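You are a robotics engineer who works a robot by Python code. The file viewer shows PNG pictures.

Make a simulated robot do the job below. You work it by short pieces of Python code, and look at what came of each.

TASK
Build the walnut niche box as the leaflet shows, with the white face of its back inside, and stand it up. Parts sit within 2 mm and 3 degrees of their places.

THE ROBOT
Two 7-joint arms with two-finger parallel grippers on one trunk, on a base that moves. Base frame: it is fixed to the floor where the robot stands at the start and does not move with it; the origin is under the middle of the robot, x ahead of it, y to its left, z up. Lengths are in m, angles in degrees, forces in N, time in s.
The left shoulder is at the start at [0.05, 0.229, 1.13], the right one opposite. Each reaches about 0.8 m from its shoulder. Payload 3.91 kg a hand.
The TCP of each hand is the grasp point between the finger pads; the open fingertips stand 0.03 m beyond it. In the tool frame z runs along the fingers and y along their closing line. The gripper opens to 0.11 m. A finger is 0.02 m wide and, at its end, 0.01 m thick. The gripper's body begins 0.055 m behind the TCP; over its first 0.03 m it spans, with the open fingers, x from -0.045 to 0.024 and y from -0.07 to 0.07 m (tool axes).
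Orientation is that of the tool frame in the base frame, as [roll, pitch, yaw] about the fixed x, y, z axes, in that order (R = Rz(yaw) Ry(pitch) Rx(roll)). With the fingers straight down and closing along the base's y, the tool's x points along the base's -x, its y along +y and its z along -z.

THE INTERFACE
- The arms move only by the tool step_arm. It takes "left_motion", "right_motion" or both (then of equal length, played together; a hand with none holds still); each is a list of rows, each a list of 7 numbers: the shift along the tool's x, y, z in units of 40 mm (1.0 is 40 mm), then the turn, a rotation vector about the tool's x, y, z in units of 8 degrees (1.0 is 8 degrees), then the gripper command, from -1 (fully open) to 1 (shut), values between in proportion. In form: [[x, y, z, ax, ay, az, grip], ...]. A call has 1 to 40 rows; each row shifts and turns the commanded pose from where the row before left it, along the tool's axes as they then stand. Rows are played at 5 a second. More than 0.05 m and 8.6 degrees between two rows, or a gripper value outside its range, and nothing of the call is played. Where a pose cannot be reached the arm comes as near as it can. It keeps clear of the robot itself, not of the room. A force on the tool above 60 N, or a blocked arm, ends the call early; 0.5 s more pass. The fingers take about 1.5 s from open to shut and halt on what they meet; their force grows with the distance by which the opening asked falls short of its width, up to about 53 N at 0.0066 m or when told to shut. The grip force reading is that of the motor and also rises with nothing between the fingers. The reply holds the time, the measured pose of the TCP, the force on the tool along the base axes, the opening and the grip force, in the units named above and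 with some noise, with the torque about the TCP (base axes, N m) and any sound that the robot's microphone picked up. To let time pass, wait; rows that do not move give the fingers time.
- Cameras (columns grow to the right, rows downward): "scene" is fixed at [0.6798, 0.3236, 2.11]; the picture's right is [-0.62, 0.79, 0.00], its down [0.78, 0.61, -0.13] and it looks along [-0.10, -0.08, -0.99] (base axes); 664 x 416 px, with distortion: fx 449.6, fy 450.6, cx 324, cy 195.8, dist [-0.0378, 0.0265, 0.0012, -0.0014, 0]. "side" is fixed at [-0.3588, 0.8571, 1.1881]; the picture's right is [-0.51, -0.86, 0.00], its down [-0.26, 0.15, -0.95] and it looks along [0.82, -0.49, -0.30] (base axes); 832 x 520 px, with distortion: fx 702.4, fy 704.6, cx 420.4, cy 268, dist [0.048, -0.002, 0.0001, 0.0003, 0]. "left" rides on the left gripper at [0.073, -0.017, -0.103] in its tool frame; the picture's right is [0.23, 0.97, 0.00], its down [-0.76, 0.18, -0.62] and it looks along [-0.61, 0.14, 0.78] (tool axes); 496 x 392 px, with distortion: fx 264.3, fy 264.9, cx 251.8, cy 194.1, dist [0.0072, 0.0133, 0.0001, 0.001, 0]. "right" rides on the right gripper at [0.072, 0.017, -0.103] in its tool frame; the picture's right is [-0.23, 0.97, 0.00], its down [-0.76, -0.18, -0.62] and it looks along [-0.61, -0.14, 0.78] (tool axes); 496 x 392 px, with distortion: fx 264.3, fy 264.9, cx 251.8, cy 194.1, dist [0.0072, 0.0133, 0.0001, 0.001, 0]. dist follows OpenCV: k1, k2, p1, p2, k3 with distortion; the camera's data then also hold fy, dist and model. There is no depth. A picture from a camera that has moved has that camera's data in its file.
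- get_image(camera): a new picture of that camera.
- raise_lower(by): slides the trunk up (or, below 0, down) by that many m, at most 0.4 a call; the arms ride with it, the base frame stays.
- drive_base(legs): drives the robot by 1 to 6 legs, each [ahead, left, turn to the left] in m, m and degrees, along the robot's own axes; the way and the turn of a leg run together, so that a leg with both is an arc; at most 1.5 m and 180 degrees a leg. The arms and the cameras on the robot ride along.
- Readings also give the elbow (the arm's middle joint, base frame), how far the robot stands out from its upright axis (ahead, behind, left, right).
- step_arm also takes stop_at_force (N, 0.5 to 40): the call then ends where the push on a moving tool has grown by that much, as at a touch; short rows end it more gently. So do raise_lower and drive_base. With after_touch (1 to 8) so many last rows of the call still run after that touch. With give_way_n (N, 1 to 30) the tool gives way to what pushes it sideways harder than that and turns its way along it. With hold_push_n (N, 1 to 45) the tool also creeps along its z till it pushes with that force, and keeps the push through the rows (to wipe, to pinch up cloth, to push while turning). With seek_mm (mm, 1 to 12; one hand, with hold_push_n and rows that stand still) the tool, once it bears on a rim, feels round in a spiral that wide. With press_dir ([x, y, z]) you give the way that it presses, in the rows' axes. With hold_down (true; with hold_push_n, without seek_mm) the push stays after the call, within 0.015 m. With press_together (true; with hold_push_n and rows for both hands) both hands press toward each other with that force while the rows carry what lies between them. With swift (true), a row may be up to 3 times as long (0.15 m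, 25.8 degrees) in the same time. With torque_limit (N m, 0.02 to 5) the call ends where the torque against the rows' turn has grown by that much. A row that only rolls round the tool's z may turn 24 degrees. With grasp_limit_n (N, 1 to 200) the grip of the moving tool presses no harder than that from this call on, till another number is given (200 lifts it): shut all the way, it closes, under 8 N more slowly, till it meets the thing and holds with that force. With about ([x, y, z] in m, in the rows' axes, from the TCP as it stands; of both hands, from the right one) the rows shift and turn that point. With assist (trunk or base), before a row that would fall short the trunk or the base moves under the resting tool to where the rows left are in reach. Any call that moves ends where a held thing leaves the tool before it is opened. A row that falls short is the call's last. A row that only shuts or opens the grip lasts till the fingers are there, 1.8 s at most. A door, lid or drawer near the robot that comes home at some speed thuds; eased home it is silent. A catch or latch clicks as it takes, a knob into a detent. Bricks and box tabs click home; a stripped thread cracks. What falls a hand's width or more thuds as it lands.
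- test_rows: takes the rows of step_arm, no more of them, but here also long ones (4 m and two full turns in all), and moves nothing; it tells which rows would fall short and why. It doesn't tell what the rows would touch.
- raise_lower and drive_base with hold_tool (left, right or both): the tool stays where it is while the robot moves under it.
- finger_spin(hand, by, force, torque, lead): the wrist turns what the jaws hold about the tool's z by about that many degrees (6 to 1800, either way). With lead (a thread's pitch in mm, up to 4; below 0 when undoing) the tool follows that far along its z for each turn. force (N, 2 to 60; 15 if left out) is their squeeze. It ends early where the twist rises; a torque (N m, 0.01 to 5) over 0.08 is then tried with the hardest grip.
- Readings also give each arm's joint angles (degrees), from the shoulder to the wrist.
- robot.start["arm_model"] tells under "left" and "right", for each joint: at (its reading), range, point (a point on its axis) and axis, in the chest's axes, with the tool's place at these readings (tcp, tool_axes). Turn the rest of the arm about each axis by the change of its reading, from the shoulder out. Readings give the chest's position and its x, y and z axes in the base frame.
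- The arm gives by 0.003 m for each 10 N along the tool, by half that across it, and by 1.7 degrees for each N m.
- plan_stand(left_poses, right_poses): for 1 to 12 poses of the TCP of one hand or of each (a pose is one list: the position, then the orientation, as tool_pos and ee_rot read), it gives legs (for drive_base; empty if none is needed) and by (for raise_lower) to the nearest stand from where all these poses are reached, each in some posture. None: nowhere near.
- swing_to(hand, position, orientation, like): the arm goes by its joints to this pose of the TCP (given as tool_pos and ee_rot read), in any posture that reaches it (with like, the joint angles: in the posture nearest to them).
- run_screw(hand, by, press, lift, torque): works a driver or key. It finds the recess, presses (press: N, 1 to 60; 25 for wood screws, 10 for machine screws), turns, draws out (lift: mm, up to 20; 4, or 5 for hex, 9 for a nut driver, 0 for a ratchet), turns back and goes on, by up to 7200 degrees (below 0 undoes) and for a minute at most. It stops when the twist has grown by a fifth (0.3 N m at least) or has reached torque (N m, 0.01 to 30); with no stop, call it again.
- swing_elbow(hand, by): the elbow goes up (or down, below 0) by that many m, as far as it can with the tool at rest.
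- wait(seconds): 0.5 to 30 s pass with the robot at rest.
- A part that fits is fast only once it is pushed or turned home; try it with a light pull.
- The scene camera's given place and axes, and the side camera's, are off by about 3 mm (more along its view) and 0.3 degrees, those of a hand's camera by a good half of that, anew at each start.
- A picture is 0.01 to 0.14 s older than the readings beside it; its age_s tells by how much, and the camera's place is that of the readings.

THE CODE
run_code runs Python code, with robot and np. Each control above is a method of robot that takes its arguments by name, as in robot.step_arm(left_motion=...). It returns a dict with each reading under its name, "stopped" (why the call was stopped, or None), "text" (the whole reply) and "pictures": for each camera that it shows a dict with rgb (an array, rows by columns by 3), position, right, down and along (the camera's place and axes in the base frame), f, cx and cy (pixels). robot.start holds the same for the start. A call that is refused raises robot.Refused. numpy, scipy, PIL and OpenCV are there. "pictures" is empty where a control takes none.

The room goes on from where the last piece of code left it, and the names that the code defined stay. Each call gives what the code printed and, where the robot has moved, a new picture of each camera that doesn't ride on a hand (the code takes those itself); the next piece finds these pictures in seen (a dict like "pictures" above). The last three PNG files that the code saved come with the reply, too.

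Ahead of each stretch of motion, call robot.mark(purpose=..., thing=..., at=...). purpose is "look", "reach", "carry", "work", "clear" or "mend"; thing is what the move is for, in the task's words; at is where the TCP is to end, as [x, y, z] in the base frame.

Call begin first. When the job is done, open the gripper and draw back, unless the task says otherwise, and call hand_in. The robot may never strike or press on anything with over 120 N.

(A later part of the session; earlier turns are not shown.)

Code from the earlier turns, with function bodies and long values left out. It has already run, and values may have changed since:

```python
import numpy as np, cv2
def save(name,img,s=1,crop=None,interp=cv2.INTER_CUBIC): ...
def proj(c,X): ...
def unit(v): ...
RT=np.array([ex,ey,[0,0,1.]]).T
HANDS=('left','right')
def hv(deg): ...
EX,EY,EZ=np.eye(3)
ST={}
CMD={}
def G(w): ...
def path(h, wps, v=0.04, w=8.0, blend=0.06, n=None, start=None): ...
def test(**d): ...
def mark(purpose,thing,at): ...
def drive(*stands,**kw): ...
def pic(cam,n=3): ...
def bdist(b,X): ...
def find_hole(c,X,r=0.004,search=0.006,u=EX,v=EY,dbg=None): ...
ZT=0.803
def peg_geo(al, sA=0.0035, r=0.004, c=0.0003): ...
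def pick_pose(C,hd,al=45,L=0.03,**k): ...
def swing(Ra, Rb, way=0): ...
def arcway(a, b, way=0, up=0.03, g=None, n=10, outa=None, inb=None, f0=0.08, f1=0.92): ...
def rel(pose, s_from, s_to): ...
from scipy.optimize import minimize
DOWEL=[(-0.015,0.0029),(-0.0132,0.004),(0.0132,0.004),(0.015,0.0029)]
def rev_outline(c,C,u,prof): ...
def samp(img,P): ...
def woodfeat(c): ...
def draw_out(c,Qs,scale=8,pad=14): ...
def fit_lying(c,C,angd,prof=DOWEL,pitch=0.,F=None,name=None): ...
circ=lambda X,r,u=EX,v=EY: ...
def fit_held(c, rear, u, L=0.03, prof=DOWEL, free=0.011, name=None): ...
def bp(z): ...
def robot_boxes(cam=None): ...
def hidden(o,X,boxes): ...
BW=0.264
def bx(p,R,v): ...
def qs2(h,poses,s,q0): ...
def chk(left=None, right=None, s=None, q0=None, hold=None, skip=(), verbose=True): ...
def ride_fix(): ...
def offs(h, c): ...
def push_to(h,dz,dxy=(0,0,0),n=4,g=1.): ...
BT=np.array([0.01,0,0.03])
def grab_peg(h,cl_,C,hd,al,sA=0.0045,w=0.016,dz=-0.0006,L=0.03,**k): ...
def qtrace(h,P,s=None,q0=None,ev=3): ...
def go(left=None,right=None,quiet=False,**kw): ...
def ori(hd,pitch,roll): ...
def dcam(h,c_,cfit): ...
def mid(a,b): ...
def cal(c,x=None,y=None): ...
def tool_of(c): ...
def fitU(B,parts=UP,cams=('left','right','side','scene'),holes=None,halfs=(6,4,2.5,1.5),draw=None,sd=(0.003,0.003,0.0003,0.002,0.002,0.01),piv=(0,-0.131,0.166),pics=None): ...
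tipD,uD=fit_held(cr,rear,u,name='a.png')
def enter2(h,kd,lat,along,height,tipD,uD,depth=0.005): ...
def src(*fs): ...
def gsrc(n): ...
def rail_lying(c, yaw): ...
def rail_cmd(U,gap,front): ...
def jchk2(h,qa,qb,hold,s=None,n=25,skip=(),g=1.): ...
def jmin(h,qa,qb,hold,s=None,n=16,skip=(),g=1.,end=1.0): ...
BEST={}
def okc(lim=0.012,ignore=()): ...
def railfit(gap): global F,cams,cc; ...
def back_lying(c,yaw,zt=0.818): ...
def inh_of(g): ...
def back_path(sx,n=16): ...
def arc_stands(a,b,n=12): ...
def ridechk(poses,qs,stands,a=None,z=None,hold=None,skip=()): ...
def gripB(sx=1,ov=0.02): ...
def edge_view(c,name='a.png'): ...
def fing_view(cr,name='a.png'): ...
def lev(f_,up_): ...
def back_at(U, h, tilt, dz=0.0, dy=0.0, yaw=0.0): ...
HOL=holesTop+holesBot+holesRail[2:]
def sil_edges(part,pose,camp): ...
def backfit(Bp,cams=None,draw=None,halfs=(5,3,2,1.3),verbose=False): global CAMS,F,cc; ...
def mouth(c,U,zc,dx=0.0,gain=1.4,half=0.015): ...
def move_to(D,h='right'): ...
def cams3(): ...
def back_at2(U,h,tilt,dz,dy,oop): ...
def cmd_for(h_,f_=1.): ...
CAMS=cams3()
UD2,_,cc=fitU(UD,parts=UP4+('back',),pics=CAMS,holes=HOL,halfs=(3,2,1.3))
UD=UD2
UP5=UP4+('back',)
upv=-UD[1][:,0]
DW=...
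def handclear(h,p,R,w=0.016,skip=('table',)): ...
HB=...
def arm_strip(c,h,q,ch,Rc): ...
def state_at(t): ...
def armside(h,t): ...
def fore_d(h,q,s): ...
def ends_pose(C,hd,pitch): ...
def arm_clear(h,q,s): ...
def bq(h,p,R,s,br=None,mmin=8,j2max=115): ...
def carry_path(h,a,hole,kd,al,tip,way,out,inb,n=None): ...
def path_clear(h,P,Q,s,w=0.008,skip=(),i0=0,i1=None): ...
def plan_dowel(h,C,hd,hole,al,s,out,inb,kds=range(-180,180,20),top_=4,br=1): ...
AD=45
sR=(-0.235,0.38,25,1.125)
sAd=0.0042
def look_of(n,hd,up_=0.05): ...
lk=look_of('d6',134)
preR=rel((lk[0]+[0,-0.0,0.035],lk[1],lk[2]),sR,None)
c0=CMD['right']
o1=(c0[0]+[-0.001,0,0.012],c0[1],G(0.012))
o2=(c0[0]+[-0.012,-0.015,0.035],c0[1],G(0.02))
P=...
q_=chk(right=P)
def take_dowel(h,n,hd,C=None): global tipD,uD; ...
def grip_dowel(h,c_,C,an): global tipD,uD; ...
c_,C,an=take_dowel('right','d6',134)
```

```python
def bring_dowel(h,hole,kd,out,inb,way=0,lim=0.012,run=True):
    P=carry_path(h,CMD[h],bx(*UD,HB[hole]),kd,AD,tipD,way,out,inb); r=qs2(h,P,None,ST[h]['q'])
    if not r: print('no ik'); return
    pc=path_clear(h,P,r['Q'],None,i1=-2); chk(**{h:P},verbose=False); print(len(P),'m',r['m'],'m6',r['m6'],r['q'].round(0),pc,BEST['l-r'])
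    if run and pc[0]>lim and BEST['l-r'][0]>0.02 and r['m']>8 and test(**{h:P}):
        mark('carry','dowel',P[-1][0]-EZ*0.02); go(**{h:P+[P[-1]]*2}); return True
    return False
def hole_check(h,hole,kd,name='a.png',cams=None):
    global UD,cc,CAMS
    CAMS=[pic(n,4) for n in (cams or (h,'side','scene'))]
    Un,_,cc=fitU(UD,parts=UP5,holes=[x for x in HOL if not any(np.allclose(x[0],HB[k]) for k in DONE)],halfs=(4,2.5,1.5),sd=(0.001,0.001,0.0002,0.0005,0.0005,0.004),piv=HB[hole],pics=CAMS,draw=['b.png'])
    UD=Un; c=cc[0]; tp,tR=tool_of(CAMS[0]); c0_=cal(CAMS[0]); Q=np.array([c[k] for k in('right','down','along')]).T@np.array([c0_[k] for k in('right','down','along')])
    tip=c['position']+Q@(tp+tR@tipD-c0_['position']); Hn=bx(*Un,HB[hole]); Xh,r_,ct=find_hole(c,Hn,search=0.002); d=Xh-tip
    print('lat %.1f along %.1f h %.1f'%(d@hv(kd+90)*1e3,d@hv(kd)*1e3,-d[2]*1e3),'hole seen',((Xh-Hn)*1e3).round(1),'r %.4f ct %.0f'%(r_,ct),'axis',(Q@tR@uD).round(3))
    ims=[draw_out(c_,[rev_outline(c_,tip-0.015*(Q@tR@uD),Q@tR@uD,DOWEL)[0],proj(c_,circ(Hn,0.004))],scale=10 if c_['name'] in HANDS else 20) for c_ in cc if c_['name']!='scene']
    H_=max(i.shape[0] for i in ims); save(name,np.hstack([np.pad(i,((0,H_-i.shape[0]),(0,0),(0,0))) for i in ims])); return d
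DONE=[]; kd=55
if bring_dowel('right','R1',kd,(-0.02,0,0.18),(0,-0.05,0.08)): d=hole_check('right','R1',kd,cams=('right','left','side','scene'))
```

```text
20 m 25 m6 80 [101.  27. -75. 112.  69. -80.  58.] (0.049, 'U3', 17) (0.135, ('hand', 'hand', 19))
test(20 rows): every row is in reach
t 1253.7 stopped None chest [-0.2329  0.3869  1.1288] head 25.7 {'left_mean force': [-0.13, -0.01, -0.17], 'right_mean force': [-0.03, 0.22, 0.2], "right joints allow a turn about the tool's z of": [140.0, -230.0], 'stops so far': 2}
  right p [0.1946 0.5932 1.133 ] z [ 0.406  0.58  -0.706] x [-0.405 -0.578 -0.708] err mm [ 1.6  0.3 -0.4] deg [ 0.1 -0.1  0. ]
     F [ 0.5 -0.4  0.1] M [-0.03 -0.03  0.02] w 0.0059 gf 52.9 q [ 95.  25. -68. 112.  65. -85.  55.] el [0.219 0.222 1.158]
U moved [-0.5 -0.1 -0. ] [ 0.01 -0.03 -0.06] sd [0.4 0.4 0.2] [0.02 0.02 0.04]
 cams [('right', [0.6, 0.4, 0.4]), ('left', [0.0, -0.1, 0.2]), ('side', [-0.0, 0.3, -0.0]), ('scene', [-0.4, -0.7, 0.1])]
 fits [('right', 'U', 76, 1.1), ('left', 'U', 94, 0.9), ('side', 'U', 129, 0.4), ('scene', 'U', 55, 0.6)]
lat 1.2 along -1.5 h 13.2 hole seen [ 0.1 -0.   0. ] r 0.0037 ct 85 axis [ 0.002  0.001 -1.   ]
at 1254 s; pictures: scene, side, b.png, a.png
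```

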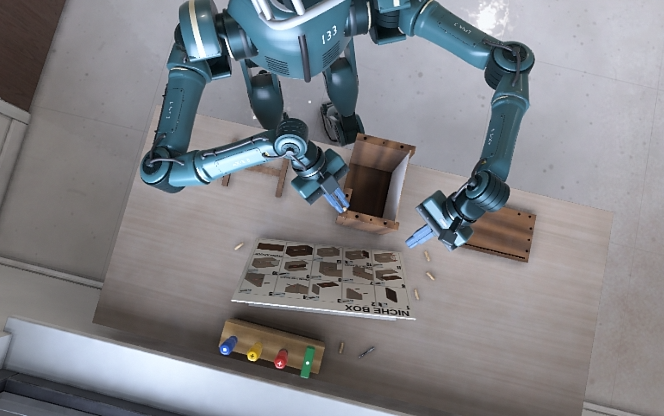

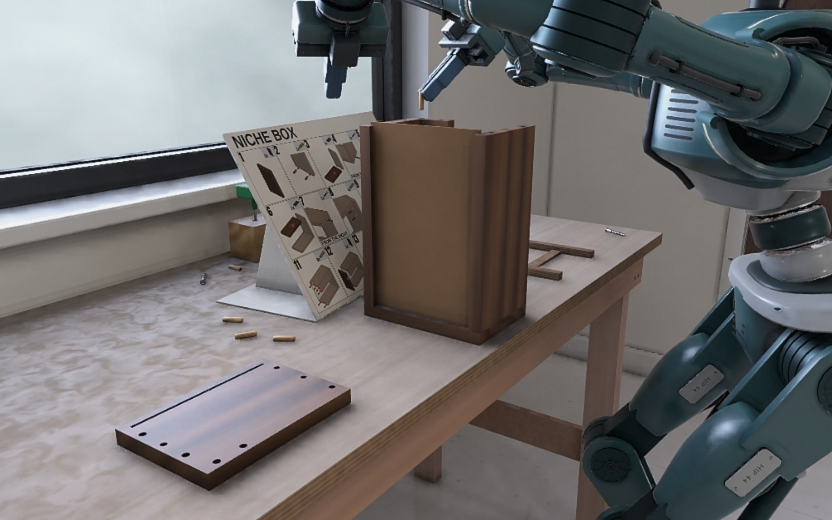

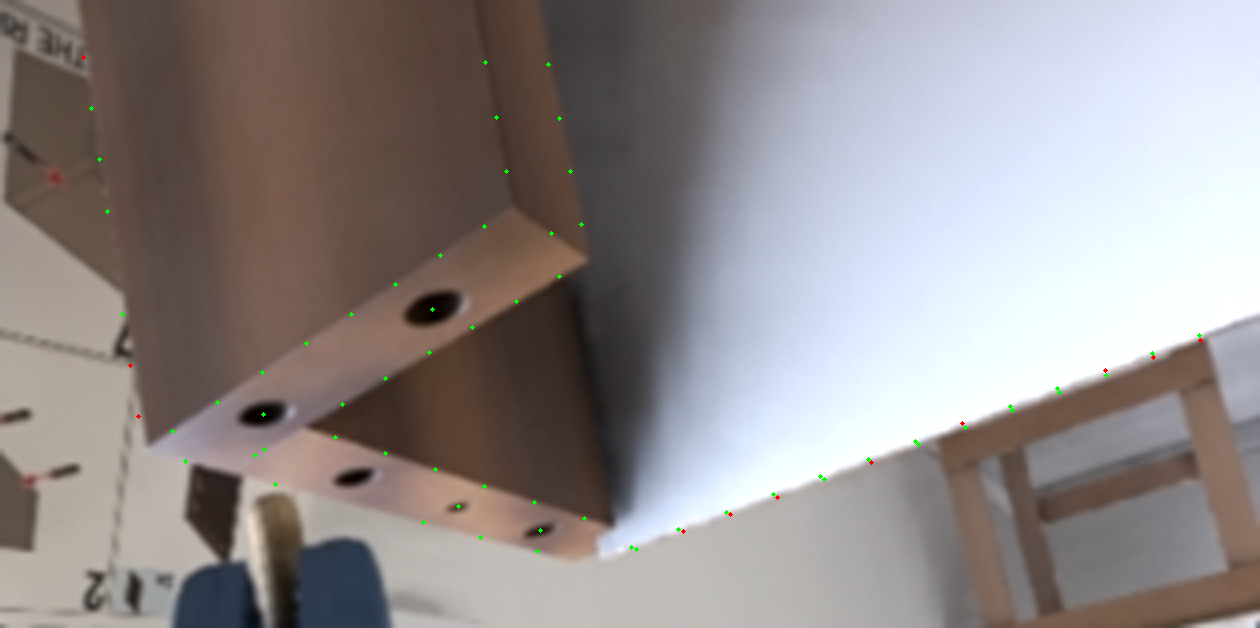

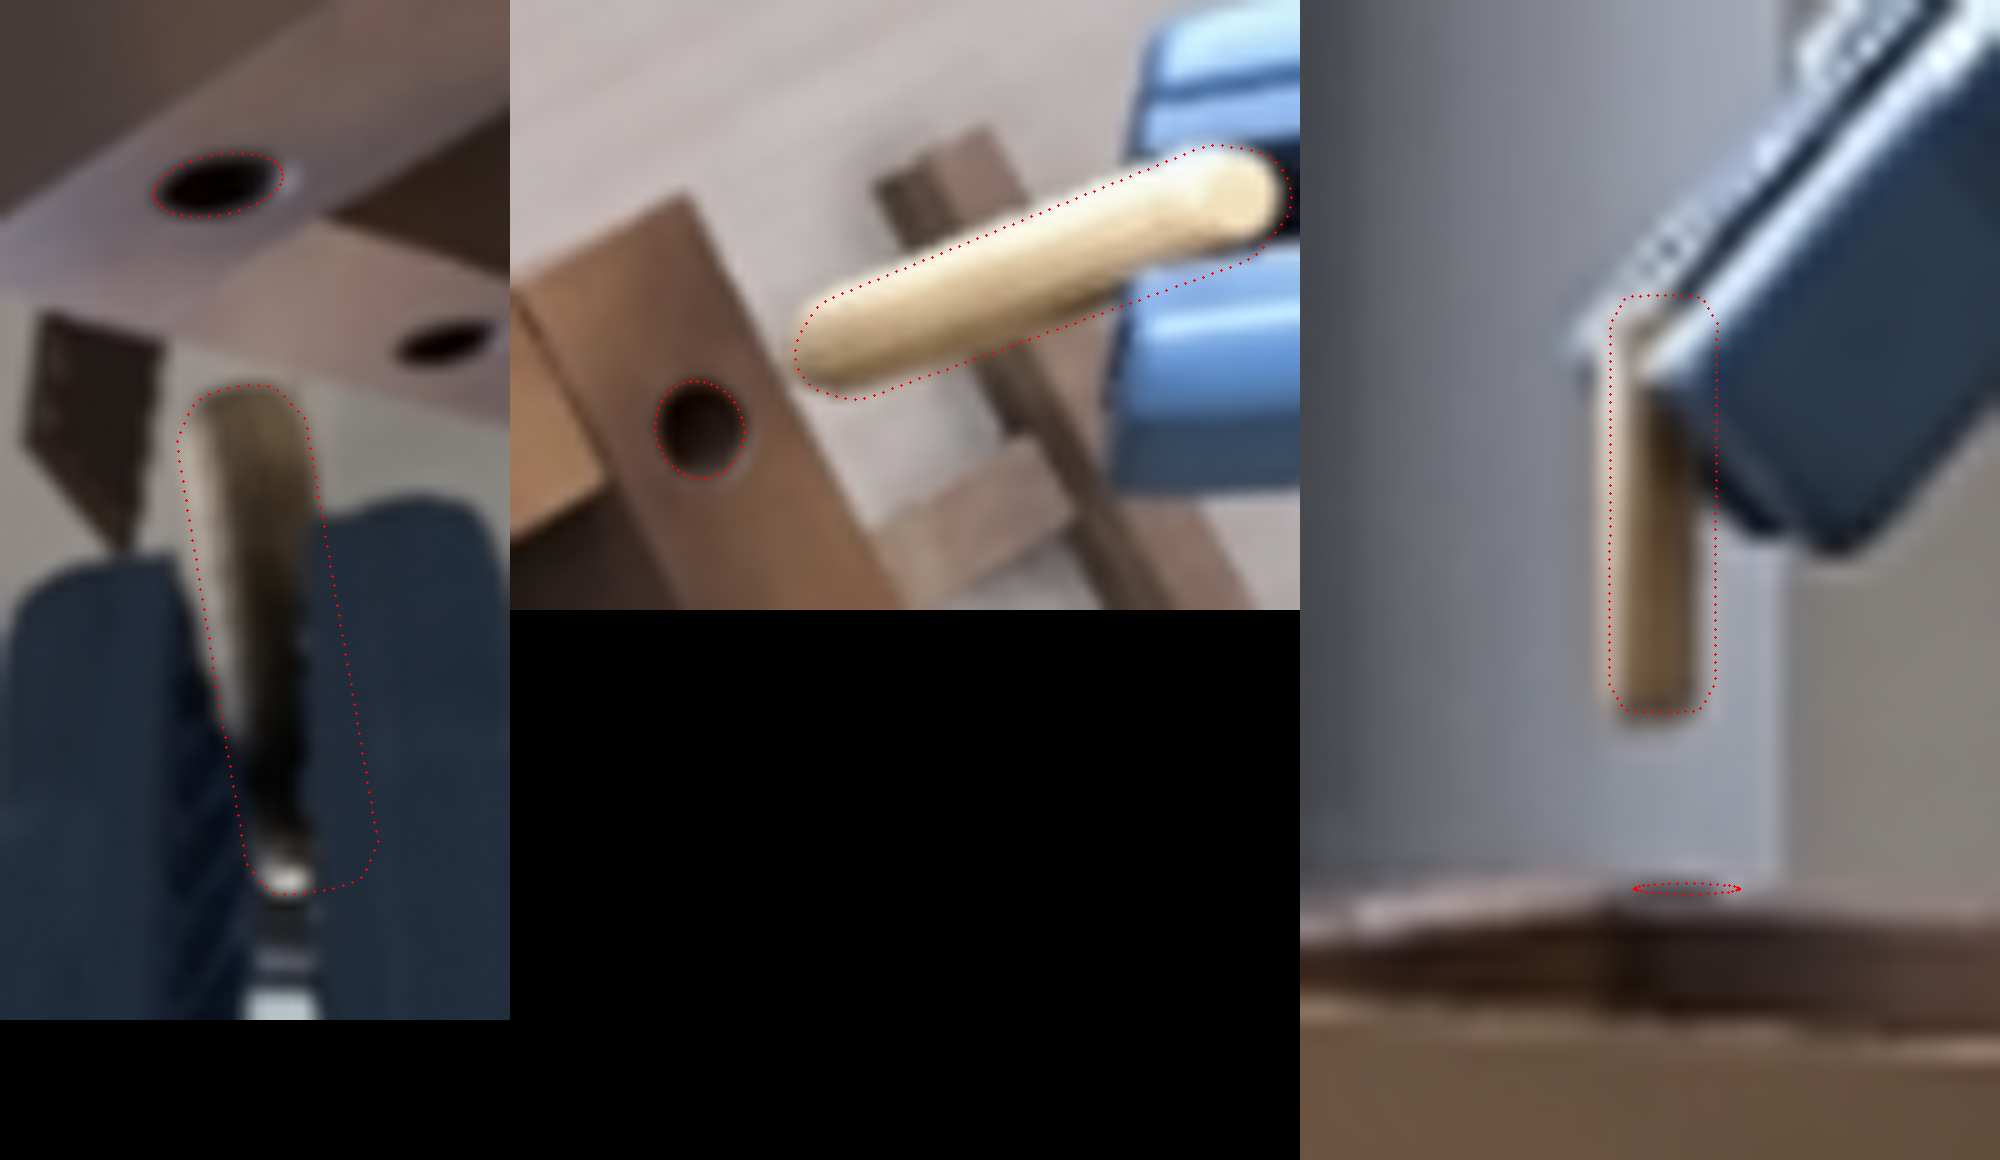

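```python
def set_dowel(h,kd,lat,along,height):
    global COUP,OFF0,ZTIP
    OFF0=CMD[h][0]-(ST[h]['p']+tool_of(CAMS[0])[0])/2
    mark('work','dowel',CMD[h][0]-EZ*(height+0.009)); face,Fm,dep=enter2(h,kd,lat*1e-3,along*1e-3,height*1e-3,tipD,uD)
    if dep>0.0015 and Fm[2]<6.5:
        F0=Fm; z0=ST[h]['p'][2]; dxy=np.r_[Fm[:2]*0.0003,0]; Fm=push_to(h,0.0125,dxy=dxy); dep+=z0-ST[h]['p'][2]; print('depth %.1f'%(dep*1e3))
        COUP=np.r_[(Fm[:2]*0.0004+dxy[:2]-F0[:2]*0.0004)/(Fm[2]-F0[2]),0]; print('coupling mm/10N',(COUP*1e4).round(2)); return True
    return False
def tap_dowel(h,hole,kd):
    global Xc
    R=CMD[h][1]; pa=ST[h]['p']+OFF0; rest=pa+(ST[h]['R']-R)@(tipD-0.022*uD); c0=CMD[h][0]
    topD=rest+R@(tipD-0.03*uD); Hn=bx(*UD,HB[hole]); pr=topD[2]-OFF0[2]-Hn[2]; print('proud by hand %.1f'%(pr*1e3),'top vs hole',((topD-OFF0-Hn)*1e3).round(1))
    p=topD-R@BT+hv(kd)*0.0003; w=G(0.016)
    P=[(c0+(rest-c0)*0.6,R,1.),(rest,R,1.),(rest,R,w),(rest+EZ*0.002,R,w),(rest+EZ*0.012,R,w),((rest+p)/2*[1,1,0]+EZ*(p[2]+0.003),R,w),(p+EZ*0.005,R,1.),(p+EZ*0.003,R,1.)]
    go(**{h:P+[P[-1]]},quiet=True); Xc=p; return pr
def tap_press(h,pr,N=41):
    R=CMD[h][1]; tr=pr-0.012; e1=0.55*tr+27*0.00058
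    P=[(Xc+f_*(COUP*27-EZ*e1),R,1.) for f_ in (0.03,0.2,0.45,0.75,1,1,1)]
    r=go(**{h:P},quiet=True); Fm=np.array(r[h+'_mean force'])@RT; cz=lambda:(ST[h]['p']+ST[h]['R']@BT-UD[0])@upv-BW
    print('F',Fm.round(1),'proud %.1f'%(cz()*1e3),'M',ST[h]['M'].round(2),r['stopped'])
    if r['stopped'] or np.linalg.norm(Fm[:2])>12: return
    comp=e1-(pr-cz()); k_=np.clip(comp/Fm[2],0.0004,0.0008); e2=tr+N*k_-e1
    Fm=push_to(h,e2,dxy=np.r_[Fm[:2]*0.0004,0]*(N/Fm[2])*0.8+COUP*(N-27)); print('k %.2f proud %.1f'%(k_*1e3,cz()*1e3))
if set_dowel('right',kd,1.2,-1.9,13.0):
    pr=tap_dowel('right','R1',kd)
    cl=pic('left',3); cr=pic('right',3); cd=pic('side',4); Hn=bx(*UD,HB['R1'])
    def crop_at(c,X,hw,s_): uv=proj(cal(c),X).astype(int); uv=np.maximum(uv,hw); return cv2.resize(np.clip(c['rgb'][uv[1]-hw:uv[1]+hw,uv[0]-hw:uv[0]+hw]*1.3,0,255),(s_,s_),interpolation=cv2.INTER_CUBIC)
    save('a.png',np.hstack([crop_at(cr,Hn+EZ*0.018,45,500),crop_at(cl,Hn+EZ*0.018,40,500),crop_at(cd,Hn+EZ*0.018,20,500)]))
```

```text
F [-0.  -0.   2.9] in 1.9 err [ 1.  -1.7  2.7]
F [ 2.8  1.4 14.8] p [0.1908 0.5908 1.1129] M [ 0.29 -0.23  0.  ] w 0.0059 cmd [0.1909 0.5921 1.1029] None {}
depth 7.1
coupling mm/10N [0.95 0.47 0.  ]
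proud by hand 22.2 top vs hole [-1.4 -1.7 22.2]
at 1259 s; pictures: scene, side, a.png
```

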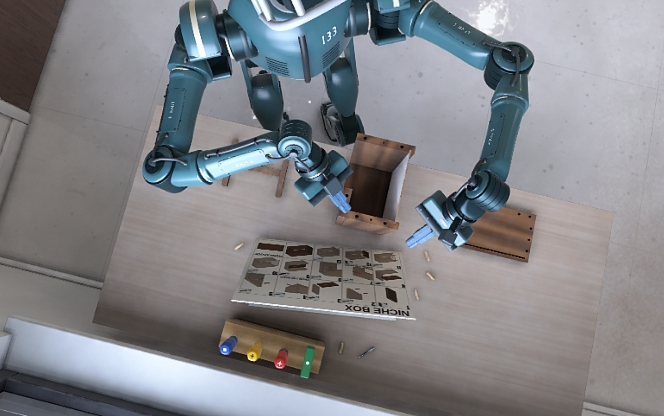

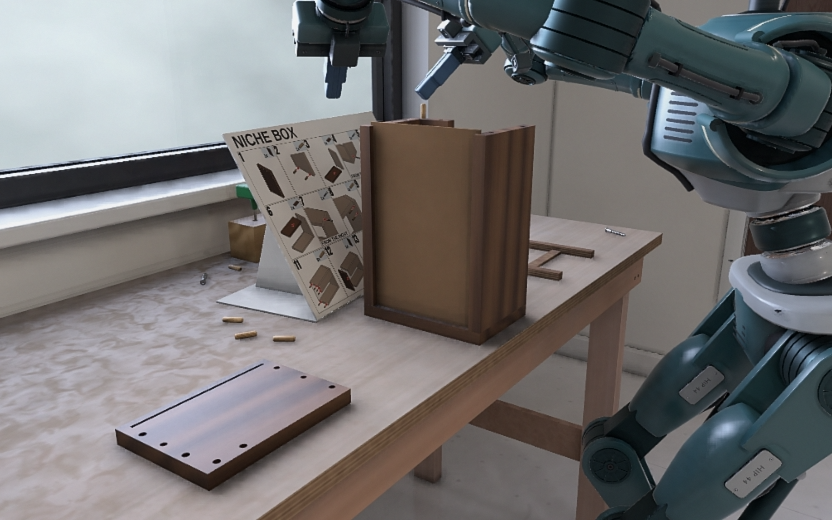

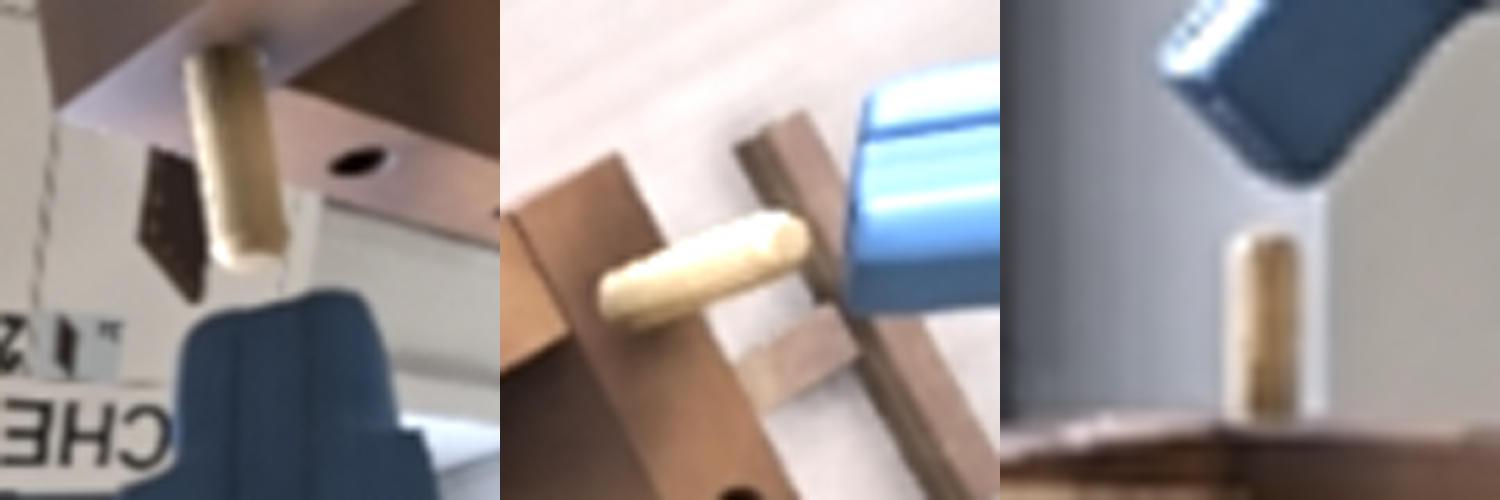

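```python
R=CMD['right'][1]; BT=np.array([0.01,0,0.028]); Xc=Xc+hv(kd)*0.0035-EZ*0.002
go(right=[(Xc+EZ*0.003,R,1.)],quiet=True); tap_press('right',pr)
def look3(h,hole,o=None):
    Hn=bx(*UD,HB[hole]); cs_=[pic(n,3) for n in ((h,o,'side') if o else (h,'side'))]
    save('a.png',np.hstack([crop_at(c,Hn+EZ*0.01,20 if c['name']=='side' else 42,500) for c in cs_]))
look3('right','R1','left')
```

```text
F [-0.6  0.  26.7] proud 17.3 M [ 0.31 -0.22  0.01] None
F [-2.1 -1.2 40.5] p [0.1987 0.602  1.1201] M [ 0.47 -0.34 -0.04] w 0.0 cmd [0.2017 0.6046 1.0951] None {}
k 0.61 proud 12.1
at 1262 s; pictures: scene, side, a.png
```

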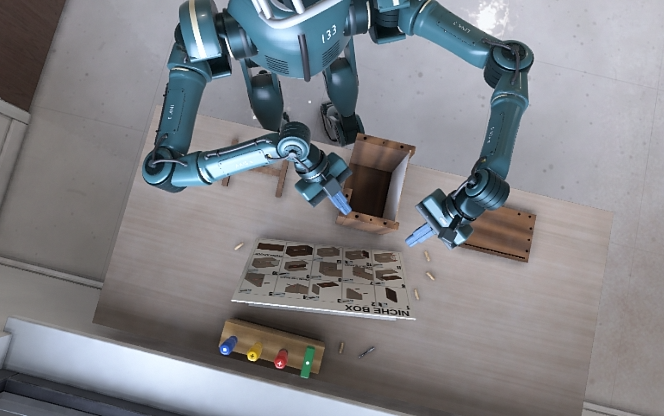

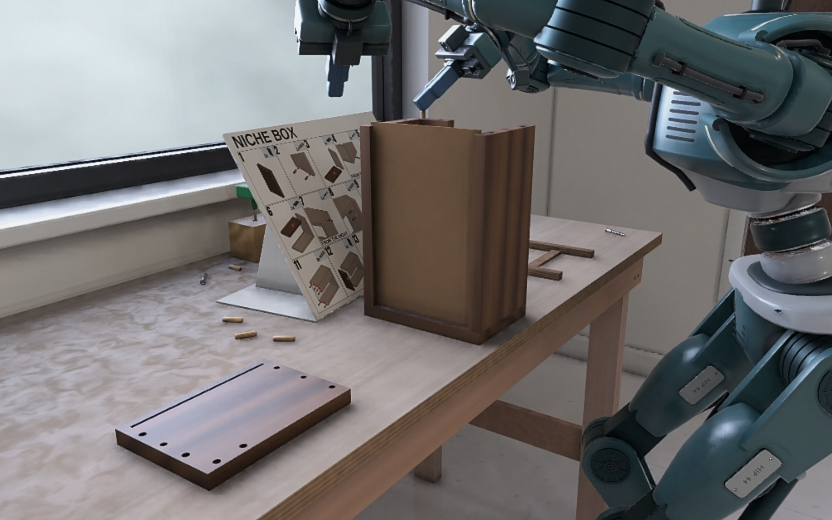

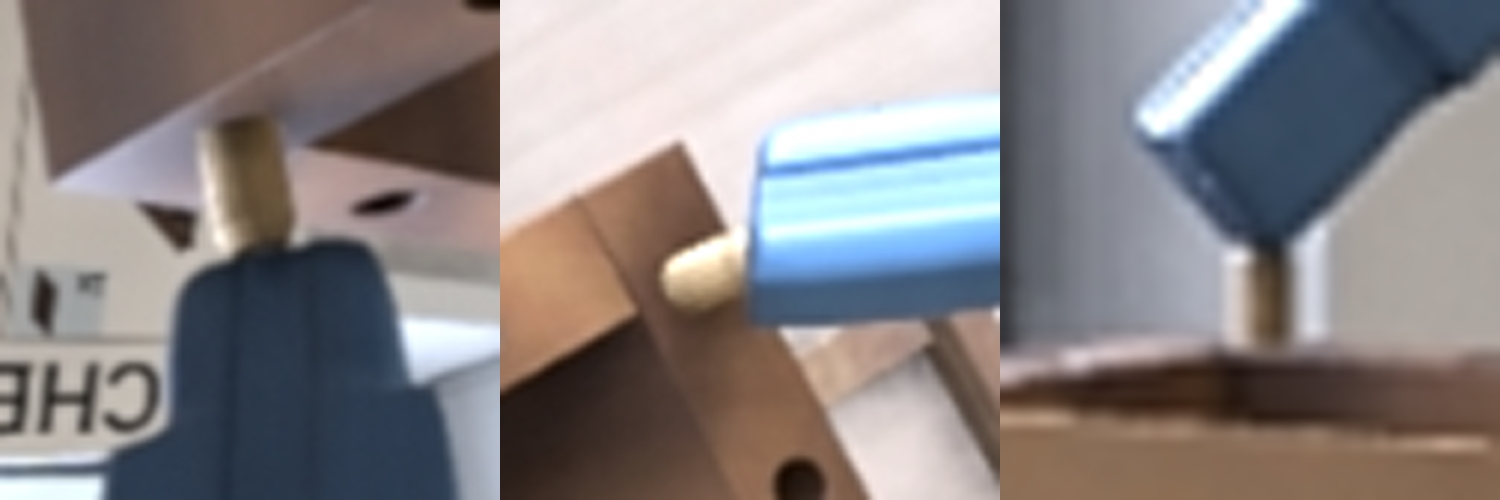

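```python
DONE.append('R1')
def leave_path(h,goal,out,inb,way=0):
    c0=CMD[h]; pa=ST[h]['p']+OFF0; P=[(c0[0]+(pa-c0[0])*0.5,c0[1],1.),(pa+EZ*0.002,c0[1],1.),(pa+EZ*0.014,c0[1],1.)]
    return P+path(h,arcway(P[-1],goal,way=way,outa=out,inb=inb,f0=0.08,f1=0.9,n=14),start=P[-1],w=8.2,v=0.042,blend=0.01)
def run_safe(h,P,purpose,thing,at,lim=0.012,i0=3,w=0.025,i1=None,still_=2):
    r=qs2(h,P,None,ST[h]['q'])
    if not r: print('no ik'); return False
    pc=path_clear(h,P,r['Q'],None,w=w,i0=i0,i1=i1); chk(**{h:P},verbose=False); print(len(P),'m',r['m'],'m6',r['m6'],r['q'].round(0),pc,BEST['l-r'])
    if pc[0]>lim and BEST['l-r'][0]>0.02 and r['m']>8 and test(**{h:P}):
        mark(purpose,thing,at); r=go(**{h:P+[P[-1]]*still_}); return not r['stopped']
    return False
lk=look_of('d5',139); P=leave_path('right',lk,(0,-0.06,0.05),(-0.03,-0.02,0.14))
if run_safe('right',P,'reach','dowel',lk[0]-EZ*0.05):
    c_,C,an=take_dowel('right','d5',139)
    if abs(an-139)<8 and np.linalg.norm(C[:2]-DW['d5'][0])<0.005: grip_dowel('right',c_,C,an)
```

```text
21 m 17 m6 78 [ 74.  44. -80.  47. 124. -97.  69.] (0.031, 'U3', 3) (0.125, ('hand', 'hand', 2))
test(21 rows): every row is in reach
t 1266.8 stopped None chest [-0.2334  0.3871  1.1272] head 25.7 {'left_mean force': [-0.33, 0.04, 0.0], 'right_mean force': [0.39, 0.13, -0.53], "right joints allow a turn about the tool's z of": [100.0, -240.0], 'stops so far': 2}
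  right p [0.3675 0.3303 0.8773] z [-0.537  0.462 -0.706] x [-0.533  0.463  0.708] err mm [-0.9 -2.3 -1.5] deg [-0.   0.2  0.2]
     F [ 0.1 -0.   1.4] M [ 0.04  0.02 -0.05] w 0.024 gf 0.0 q [  66.   43.  -63.   49.  113. -102.   72.] el [0.195 0.121 1.038]
[0.3487 0.3496 0.8043] 141.4 5.9 offs [0.0022 0.0012 0.0019]
grab F [0.5 0.2 0.2] w 0.006 corner z 0.0012 None
held: lean -2.4 deg axial -1.4 lateral -0.1 mm
[  64.   37.  -64.   38.  110. -102.   63.] [0.1965 0.1471 1.0199]
at 1269 s; pictures: scene, side, a.png, b.png
```

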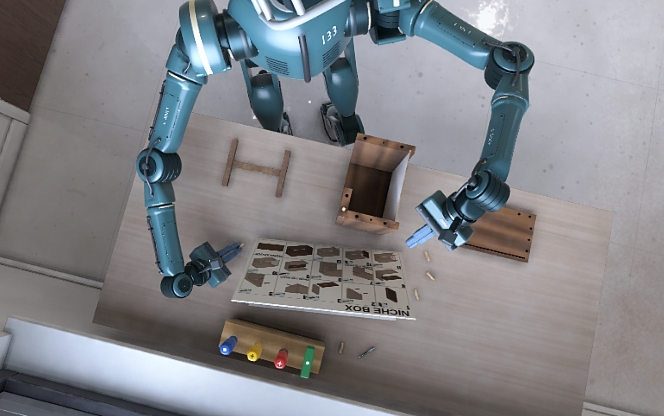

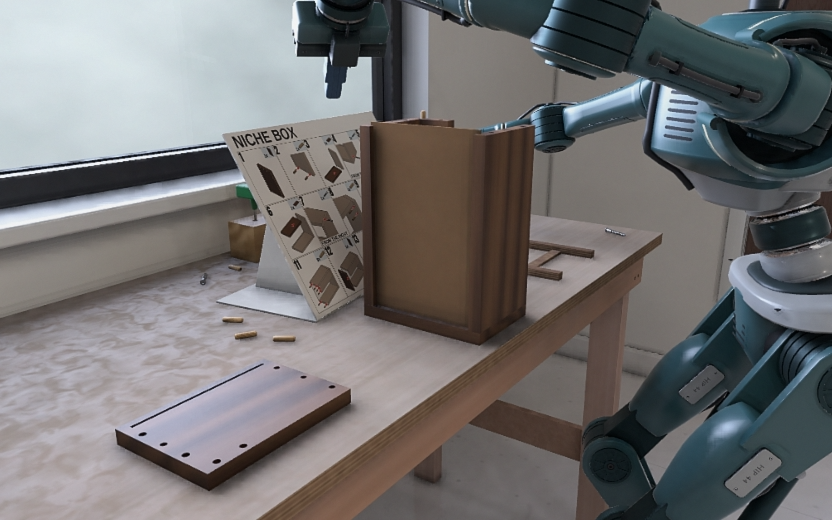

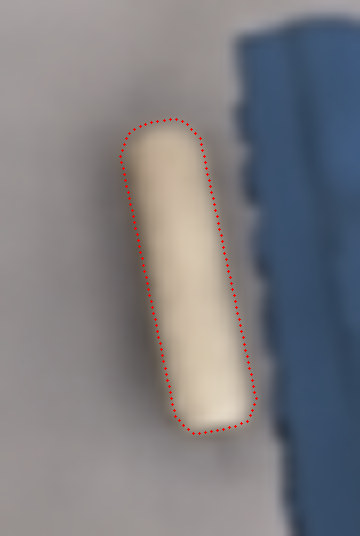

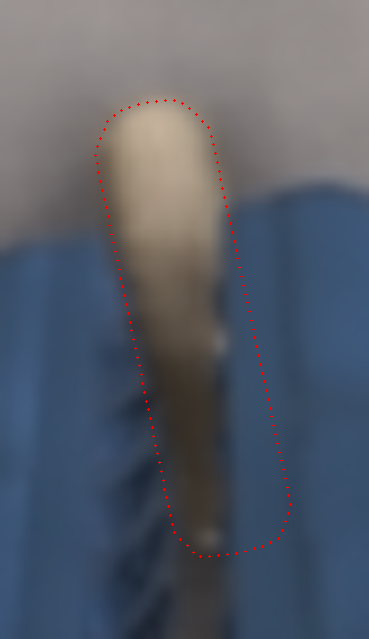

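```python
def tip_refit(h,hole,kd,name='a.png'):
    # refine the held dowel's free end from all cameras that see it
    global tipD,uD
    c=cc[0]; tp,tR=tool_of(CAMS[0]); c0_=cal(CAMS[0]); Q=np.array([c[k] for k in('right','down','along')]).T@np.array([c0_[k] for k in('right','down','along')])
    tp=c['position']+Q@(tp-c0_['position']); tR=Q@tR; tip0=tp+tR@tipD; u0=tR@uD; use=[]
    for c_,raw in zip(cc,CAMS):
        uv=proj(c_,tip0)
        if c_['name']!='scene' and (tip0-c_['position'])@c_['along']>0.05 and 10<uv[0]<c_['rgb'].shape[1]-10 and 10<uv[1]<(c_['rgb'].shape[0]-10 if c_['name']=='side' else 230):
            if c_['name']==h or not hidden(c_['position'],np.array([tip0-0.002*u0]),[b for b in robot_boxes(c_['name']) if bdist(b,tip0)>0.02]).any(): use.append((c_,woodfeat(c_)))
    def pose(x): return tip0+x[:3]*1e-3,unit(u0+np.array([x[3],x[4],0])*0.02)
    def f(x):
        t,uu=pose(x); s_=0
        for c_,Fw in use:
            Qp,n=rev_outline(c_,t-0.015*uu,uu,DOWEL); t0=proj(c_,t); t1=proj(c_,t-0.012*uu); d=unit(t0-t1); w=np.clip((Qp-t1)@d/2,0,1)
            s=np.sqrt(np.linalg.norm(samp(Fw,Qp-0.7*n)-samp(Fw,Qp+0.7*n),axis=1)+4); s_+=(w*s).sum()/w.sum()
        return -s_+0.04*(x[:3]@x[:3])+0.03*(x[3:]@x[3:])
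    r=min((minimize(f,x0,method='Nelder-Mead',options=dict(xatol=0.03,fatol=1e-4,maxfev=700,initial_simplex=np.array(x0)+np.vstack([np.zeros(5),0.6*np.eye(5)]))) for x0 in ([0,0,0,0,0],[-.6,-.6,-.6,0,0])),key=lambda r:r.fun)
    t,uu=pose(r.x); Hn=bx(*UD,HB[hole]); d=Hn-t; tipD=tR.T@(t-tp); uD=tR.T@uu
    print('refit',[c_['name'] for c_,_ in use],r.x.round(1),'lat %.1f along %.1f h %.1f'%(d@hv(kd+90)*1e3,d@hv(kd)*1e3,-d[2]*1e3),'axis',uu.round(3))
    ims=[draw_out(c_,[rev_outline(c_,t-0.015*uu,uu,DOWEL)[0],proj(c_,circ(Hn,0.004))],scale=8 if c_['name'] in HANDS else 14) for c_,_ in use]
    H_=max(i.shape[0] for i in ims); save(name,np.hstack([np.pad(i,((0,H_-i.shape[0]),(0,0),(0,0))) for i in ims])); return d@hv(kd+90)*1e3,d@hv(kd)*1e3,-d[2]*1e3
if bring_dowel('right','R2',kd,(-0.03,-0.02,0.18),(0,-0.05,0.08)): d=hole_check('right','R2',kd,cams=('right','left','side','scene')); lah=tip_refit('right','R2',kd)
```

```text
20 m 15 m6 78 [107.  26. -80. 116.  71. -78.  65.] (0.029, 'leaflet', 2) (0.142, ('hand', 'hand', 19))
test(20 rows): every row is in reach
t 1273.7 stopped None chest [-0.2333  0.387   1.1274] head 25.7 {'left_mean force': [0.23, -0.11, 0.05], 'right_mean force': [-0.22, 0.28, -0.03], "right joints allow a turn about the tool's z of": [130.0, -240.0], 'stops so far': 2}
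  right p [0.1613 0.5954 1.1327] z [ 0.408  0.581 -0.705] x [-0.401 -0.58  -0.71 ] err mm [1.6 1.9 0.2] deg [ 0.  -0.3  0.1]
     F [-0.4 -0.4  0.6] M [-0.01 -0.03 -0.02] w 0.006 gf 53.6 q [ 97.  23. -69. 116.  66. -87.  61.] el [0.217 0.234 1.169]
U moved [ 0.2  0.7 -0.1] [-0.01 -0.01 -0.01] sd [0.4 0.4 0.2] [0.02 0.02 0.04]
 cams [('right', [0.3, -0.8, 1.7]), ('left', [-0.3, -0.4, 0.5]), ('side', [0.0, 1.1, -0.1]), ('scene', [-0.2, 0.1, 0.0])]
 fits [('right', 'U', 72, 1.0), ('left', 'U', 90, 0.9), ('side', 'U', 125, 0.4), ('scene', 'U', 56, 0.7)]
lat -0.0 along -1.7 h 13.7 hole seen [ 0.1 -0.1  0. ] r 0.0037 ct 100 axis [ 0.038 -0.024 -0.999]
refit ['right', 'left', 'side'] [ 1.8  2.  -1.1 -0.3  0.1] lat 0.5 along -4.4 h 12.6 axis [ 0.032 -0.023 -0.999]
at 1274 s; pictures: scene, side, b.png, a.png
```

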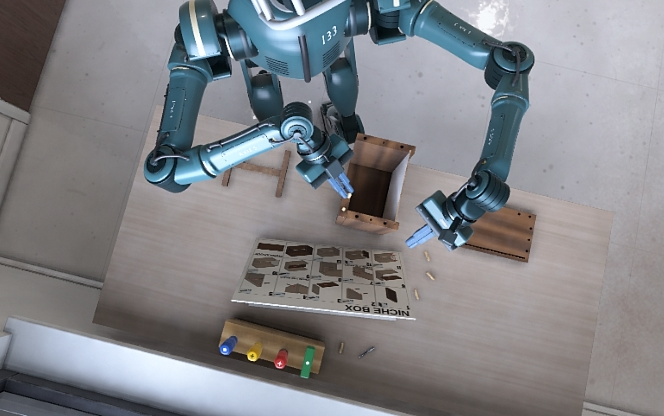

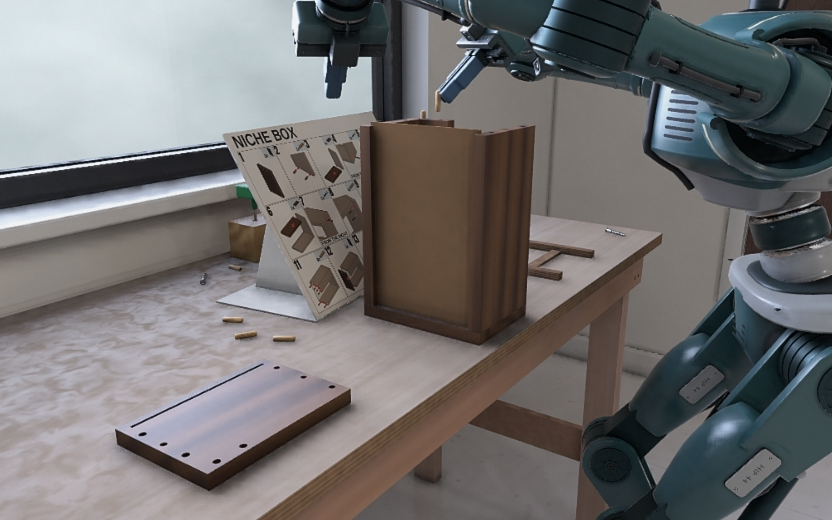

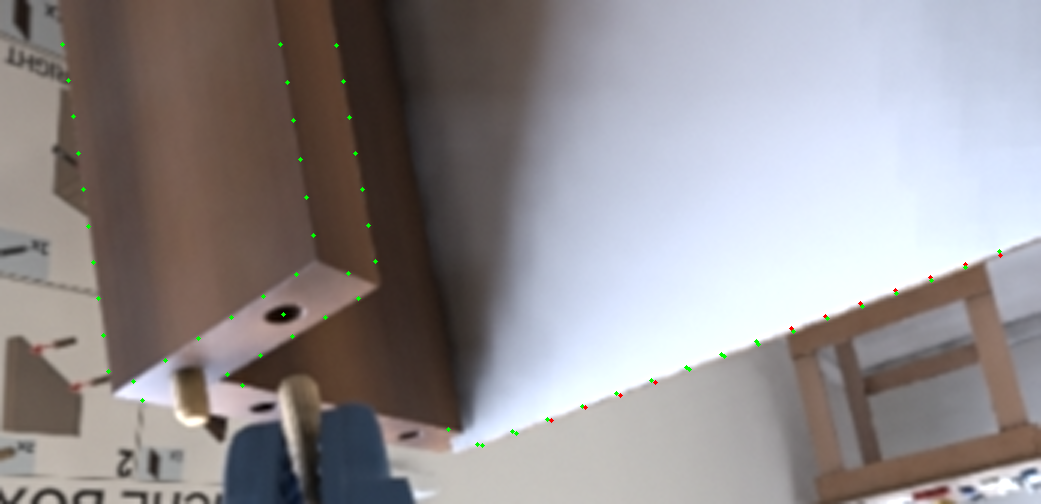

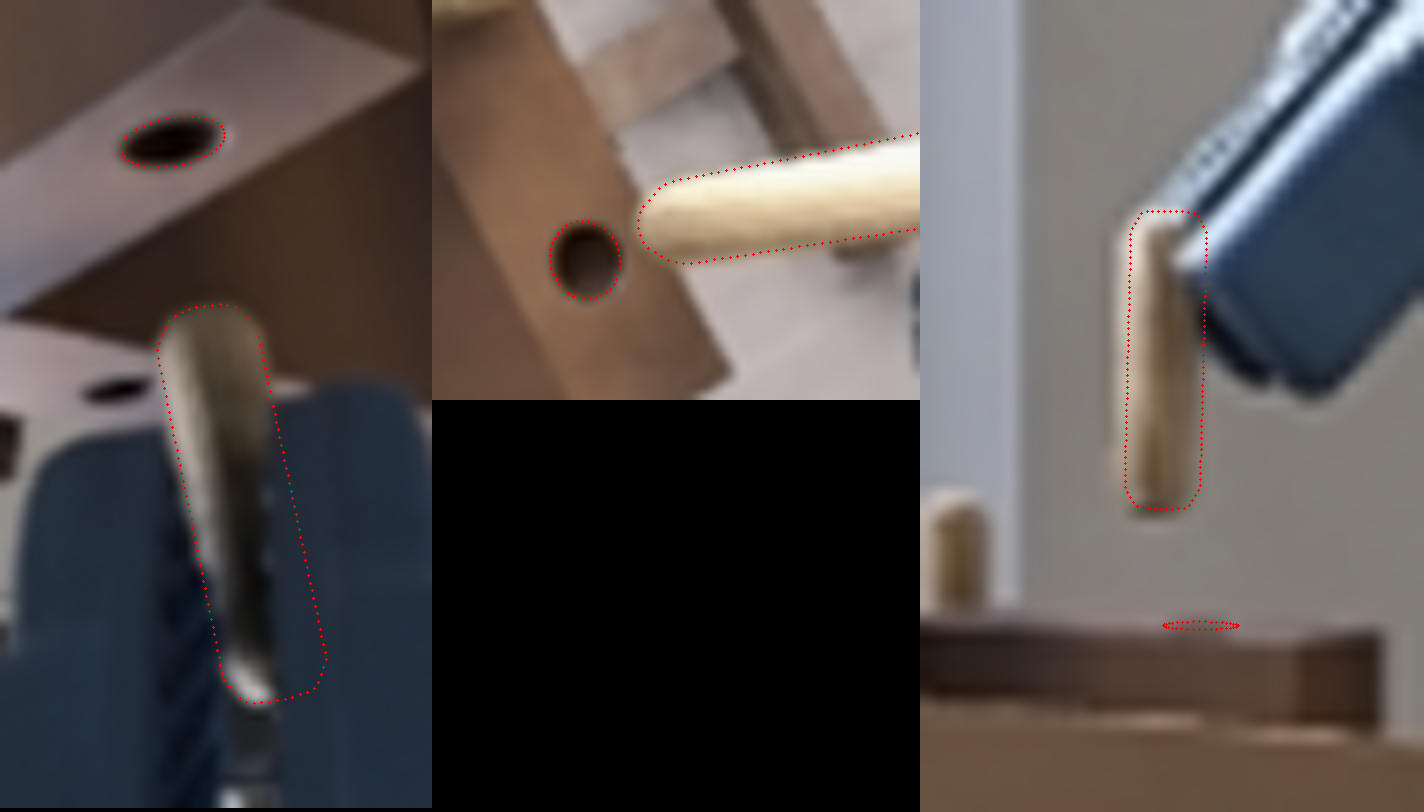

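```python
def set_dowel(h,kd,lat,along,height,push=0.0125):
    global COUP,OFF0,FACE
    OFF0=CMD[h][0]-(ST[h]['p']+tool_of(CAMS[0])[0])/2
    mark('work','dowel',CMD[h][0]-EZ*(height*1e-3+0.009)); FACE,Fm,dep=enter2(h,kd,lat*1e-3,along*1e-3,height*1e-3,tipD,uD)
    if dep>0.0012 and Fm[2]<6.5:
        F0=Fm; z0=ST[h]['p'][2]; dxy=np.r_[Fm[:2]*0.0003,0]; Fm=push_to(h,push,dxy=dxy); dep+=z0-ST[h]['p'][2]; print('depth %.1f'%(dep*1e3))
        COUP=np.r_[(Fm[:2]*0.0004+dxy[:2]-F0[:2]*0.0004)/(Fm[2]-F0[2]),0]*0.75; print('coupling mm/10N',(COUP*1e4).round(2)); return True
    return False
def tap_dowel(h,hole,kd):
    global Xc
    R=CMD[h][1]; c0=CMD[h][0]; rest=ST[h]['p']+OFF0+(ST[h]['R']-R)@(tipD-0.022*uD); rest=np.r_[0.7*FACE[:2]+0.3*rest[:2],rest[2]]
    topD=np.r_[(FACE+R@tipD)[:2],(rest+R@tipD)[2]+0.03]; pr=0.03-(FACE[2]-rest[2]); print('proud by hand %.1f'%(pr*1e3))
    p=topD-R@BT; w=G(0.016)
    P=[(c0+(rest-c0)*0.6,R,1.),(rest,R,1.),(rest,R,w),(rest+EZ*0.002,R,w),(rest+EZ*0.012,R,w),((rest+p)/2*[1,1,0]+EZ*(p[2]+0.003),R,w),(p+EZ*0.005,R,1.),(p+EZ*0.003,R,1.)]
    go(**{h:P+[P[-1]]},quiet=True); Xc=p; return pr
def look3(h,hole,o=None,z=0.014):
    Hn=bx(*UD,HB[hole]); cs_=[pic(n,3) for n in ((h,o,'side') if o else (h,'side'))]
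    save('a.png',np.hstack([crop_at(c,Hn+EZ*z,20 if c['name']=='side' else 45,500) for c in cs_]))
if set_dowel('right',kd,0.5,-4.7,12.6,push=0.011): pr=tap_dowel('right','R2',kd)
look3('right','R2','left')
```

```text
F [1.3 1.1 4.2] in 3.0 err [0.9 1.1 2.1]
F [ 1.7  1.2 12.2] p [0.1584 0.5896 1.1103] M [ 0.25 -0.22 -0.01] w 0.006 cmd [0.1581 0.5894 1.1039] None {}
depth 9.7
coupling mm/10N [0.52 0.35 0.  ]
proud by hand 21.0
at 1279 s; pictures: scene, side, a.png
```

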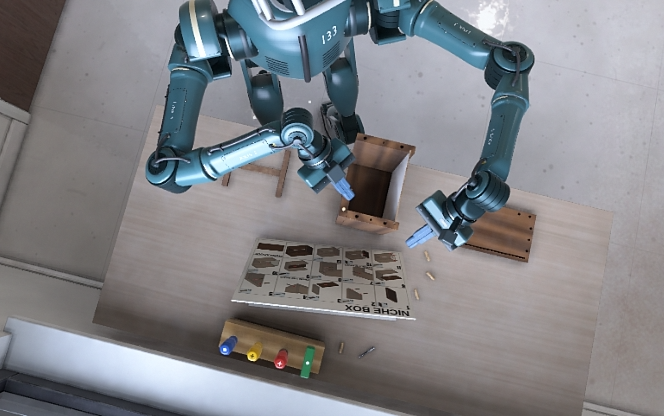

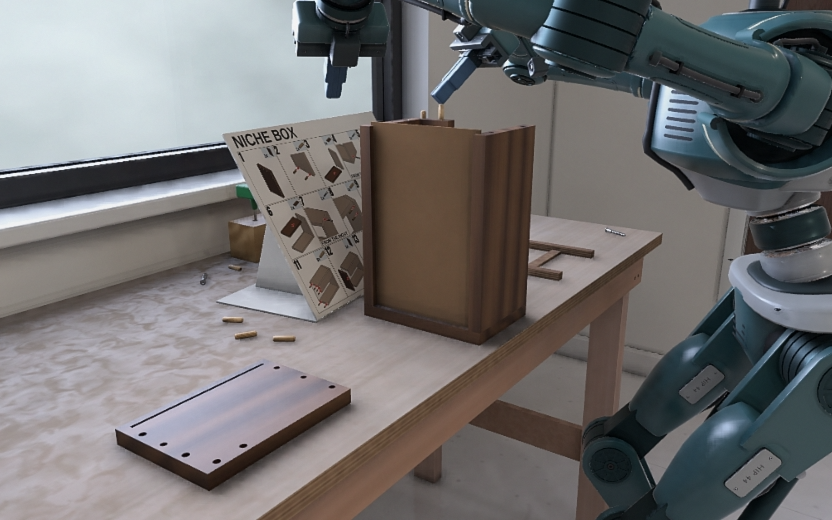

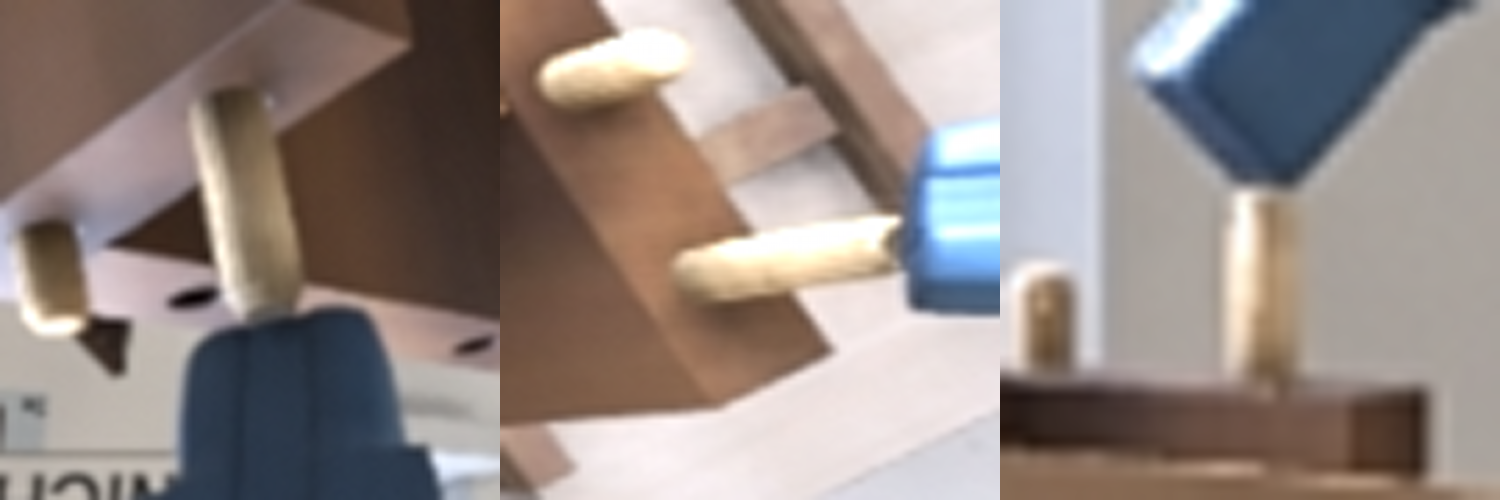

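```python
Xc=Xc+EZ*0.003; tap_press('right',0.024); look3('right','R2','left')
```

```text
F [ 0.4 -0.6 28.8] proud 16.8 M [ 0.39 -0.26  0.01] None
F [-0.5  0.5 39. ] p [0.1668 0.5981 1.1209] M [ 0.51 -0.29 -0.1 ] w 0.0002 cmd [0.1691 0.6016 1.0978] None {}
k 0.52 proud 13.0
at 1282 s; pictures: scene, side, a.png
```

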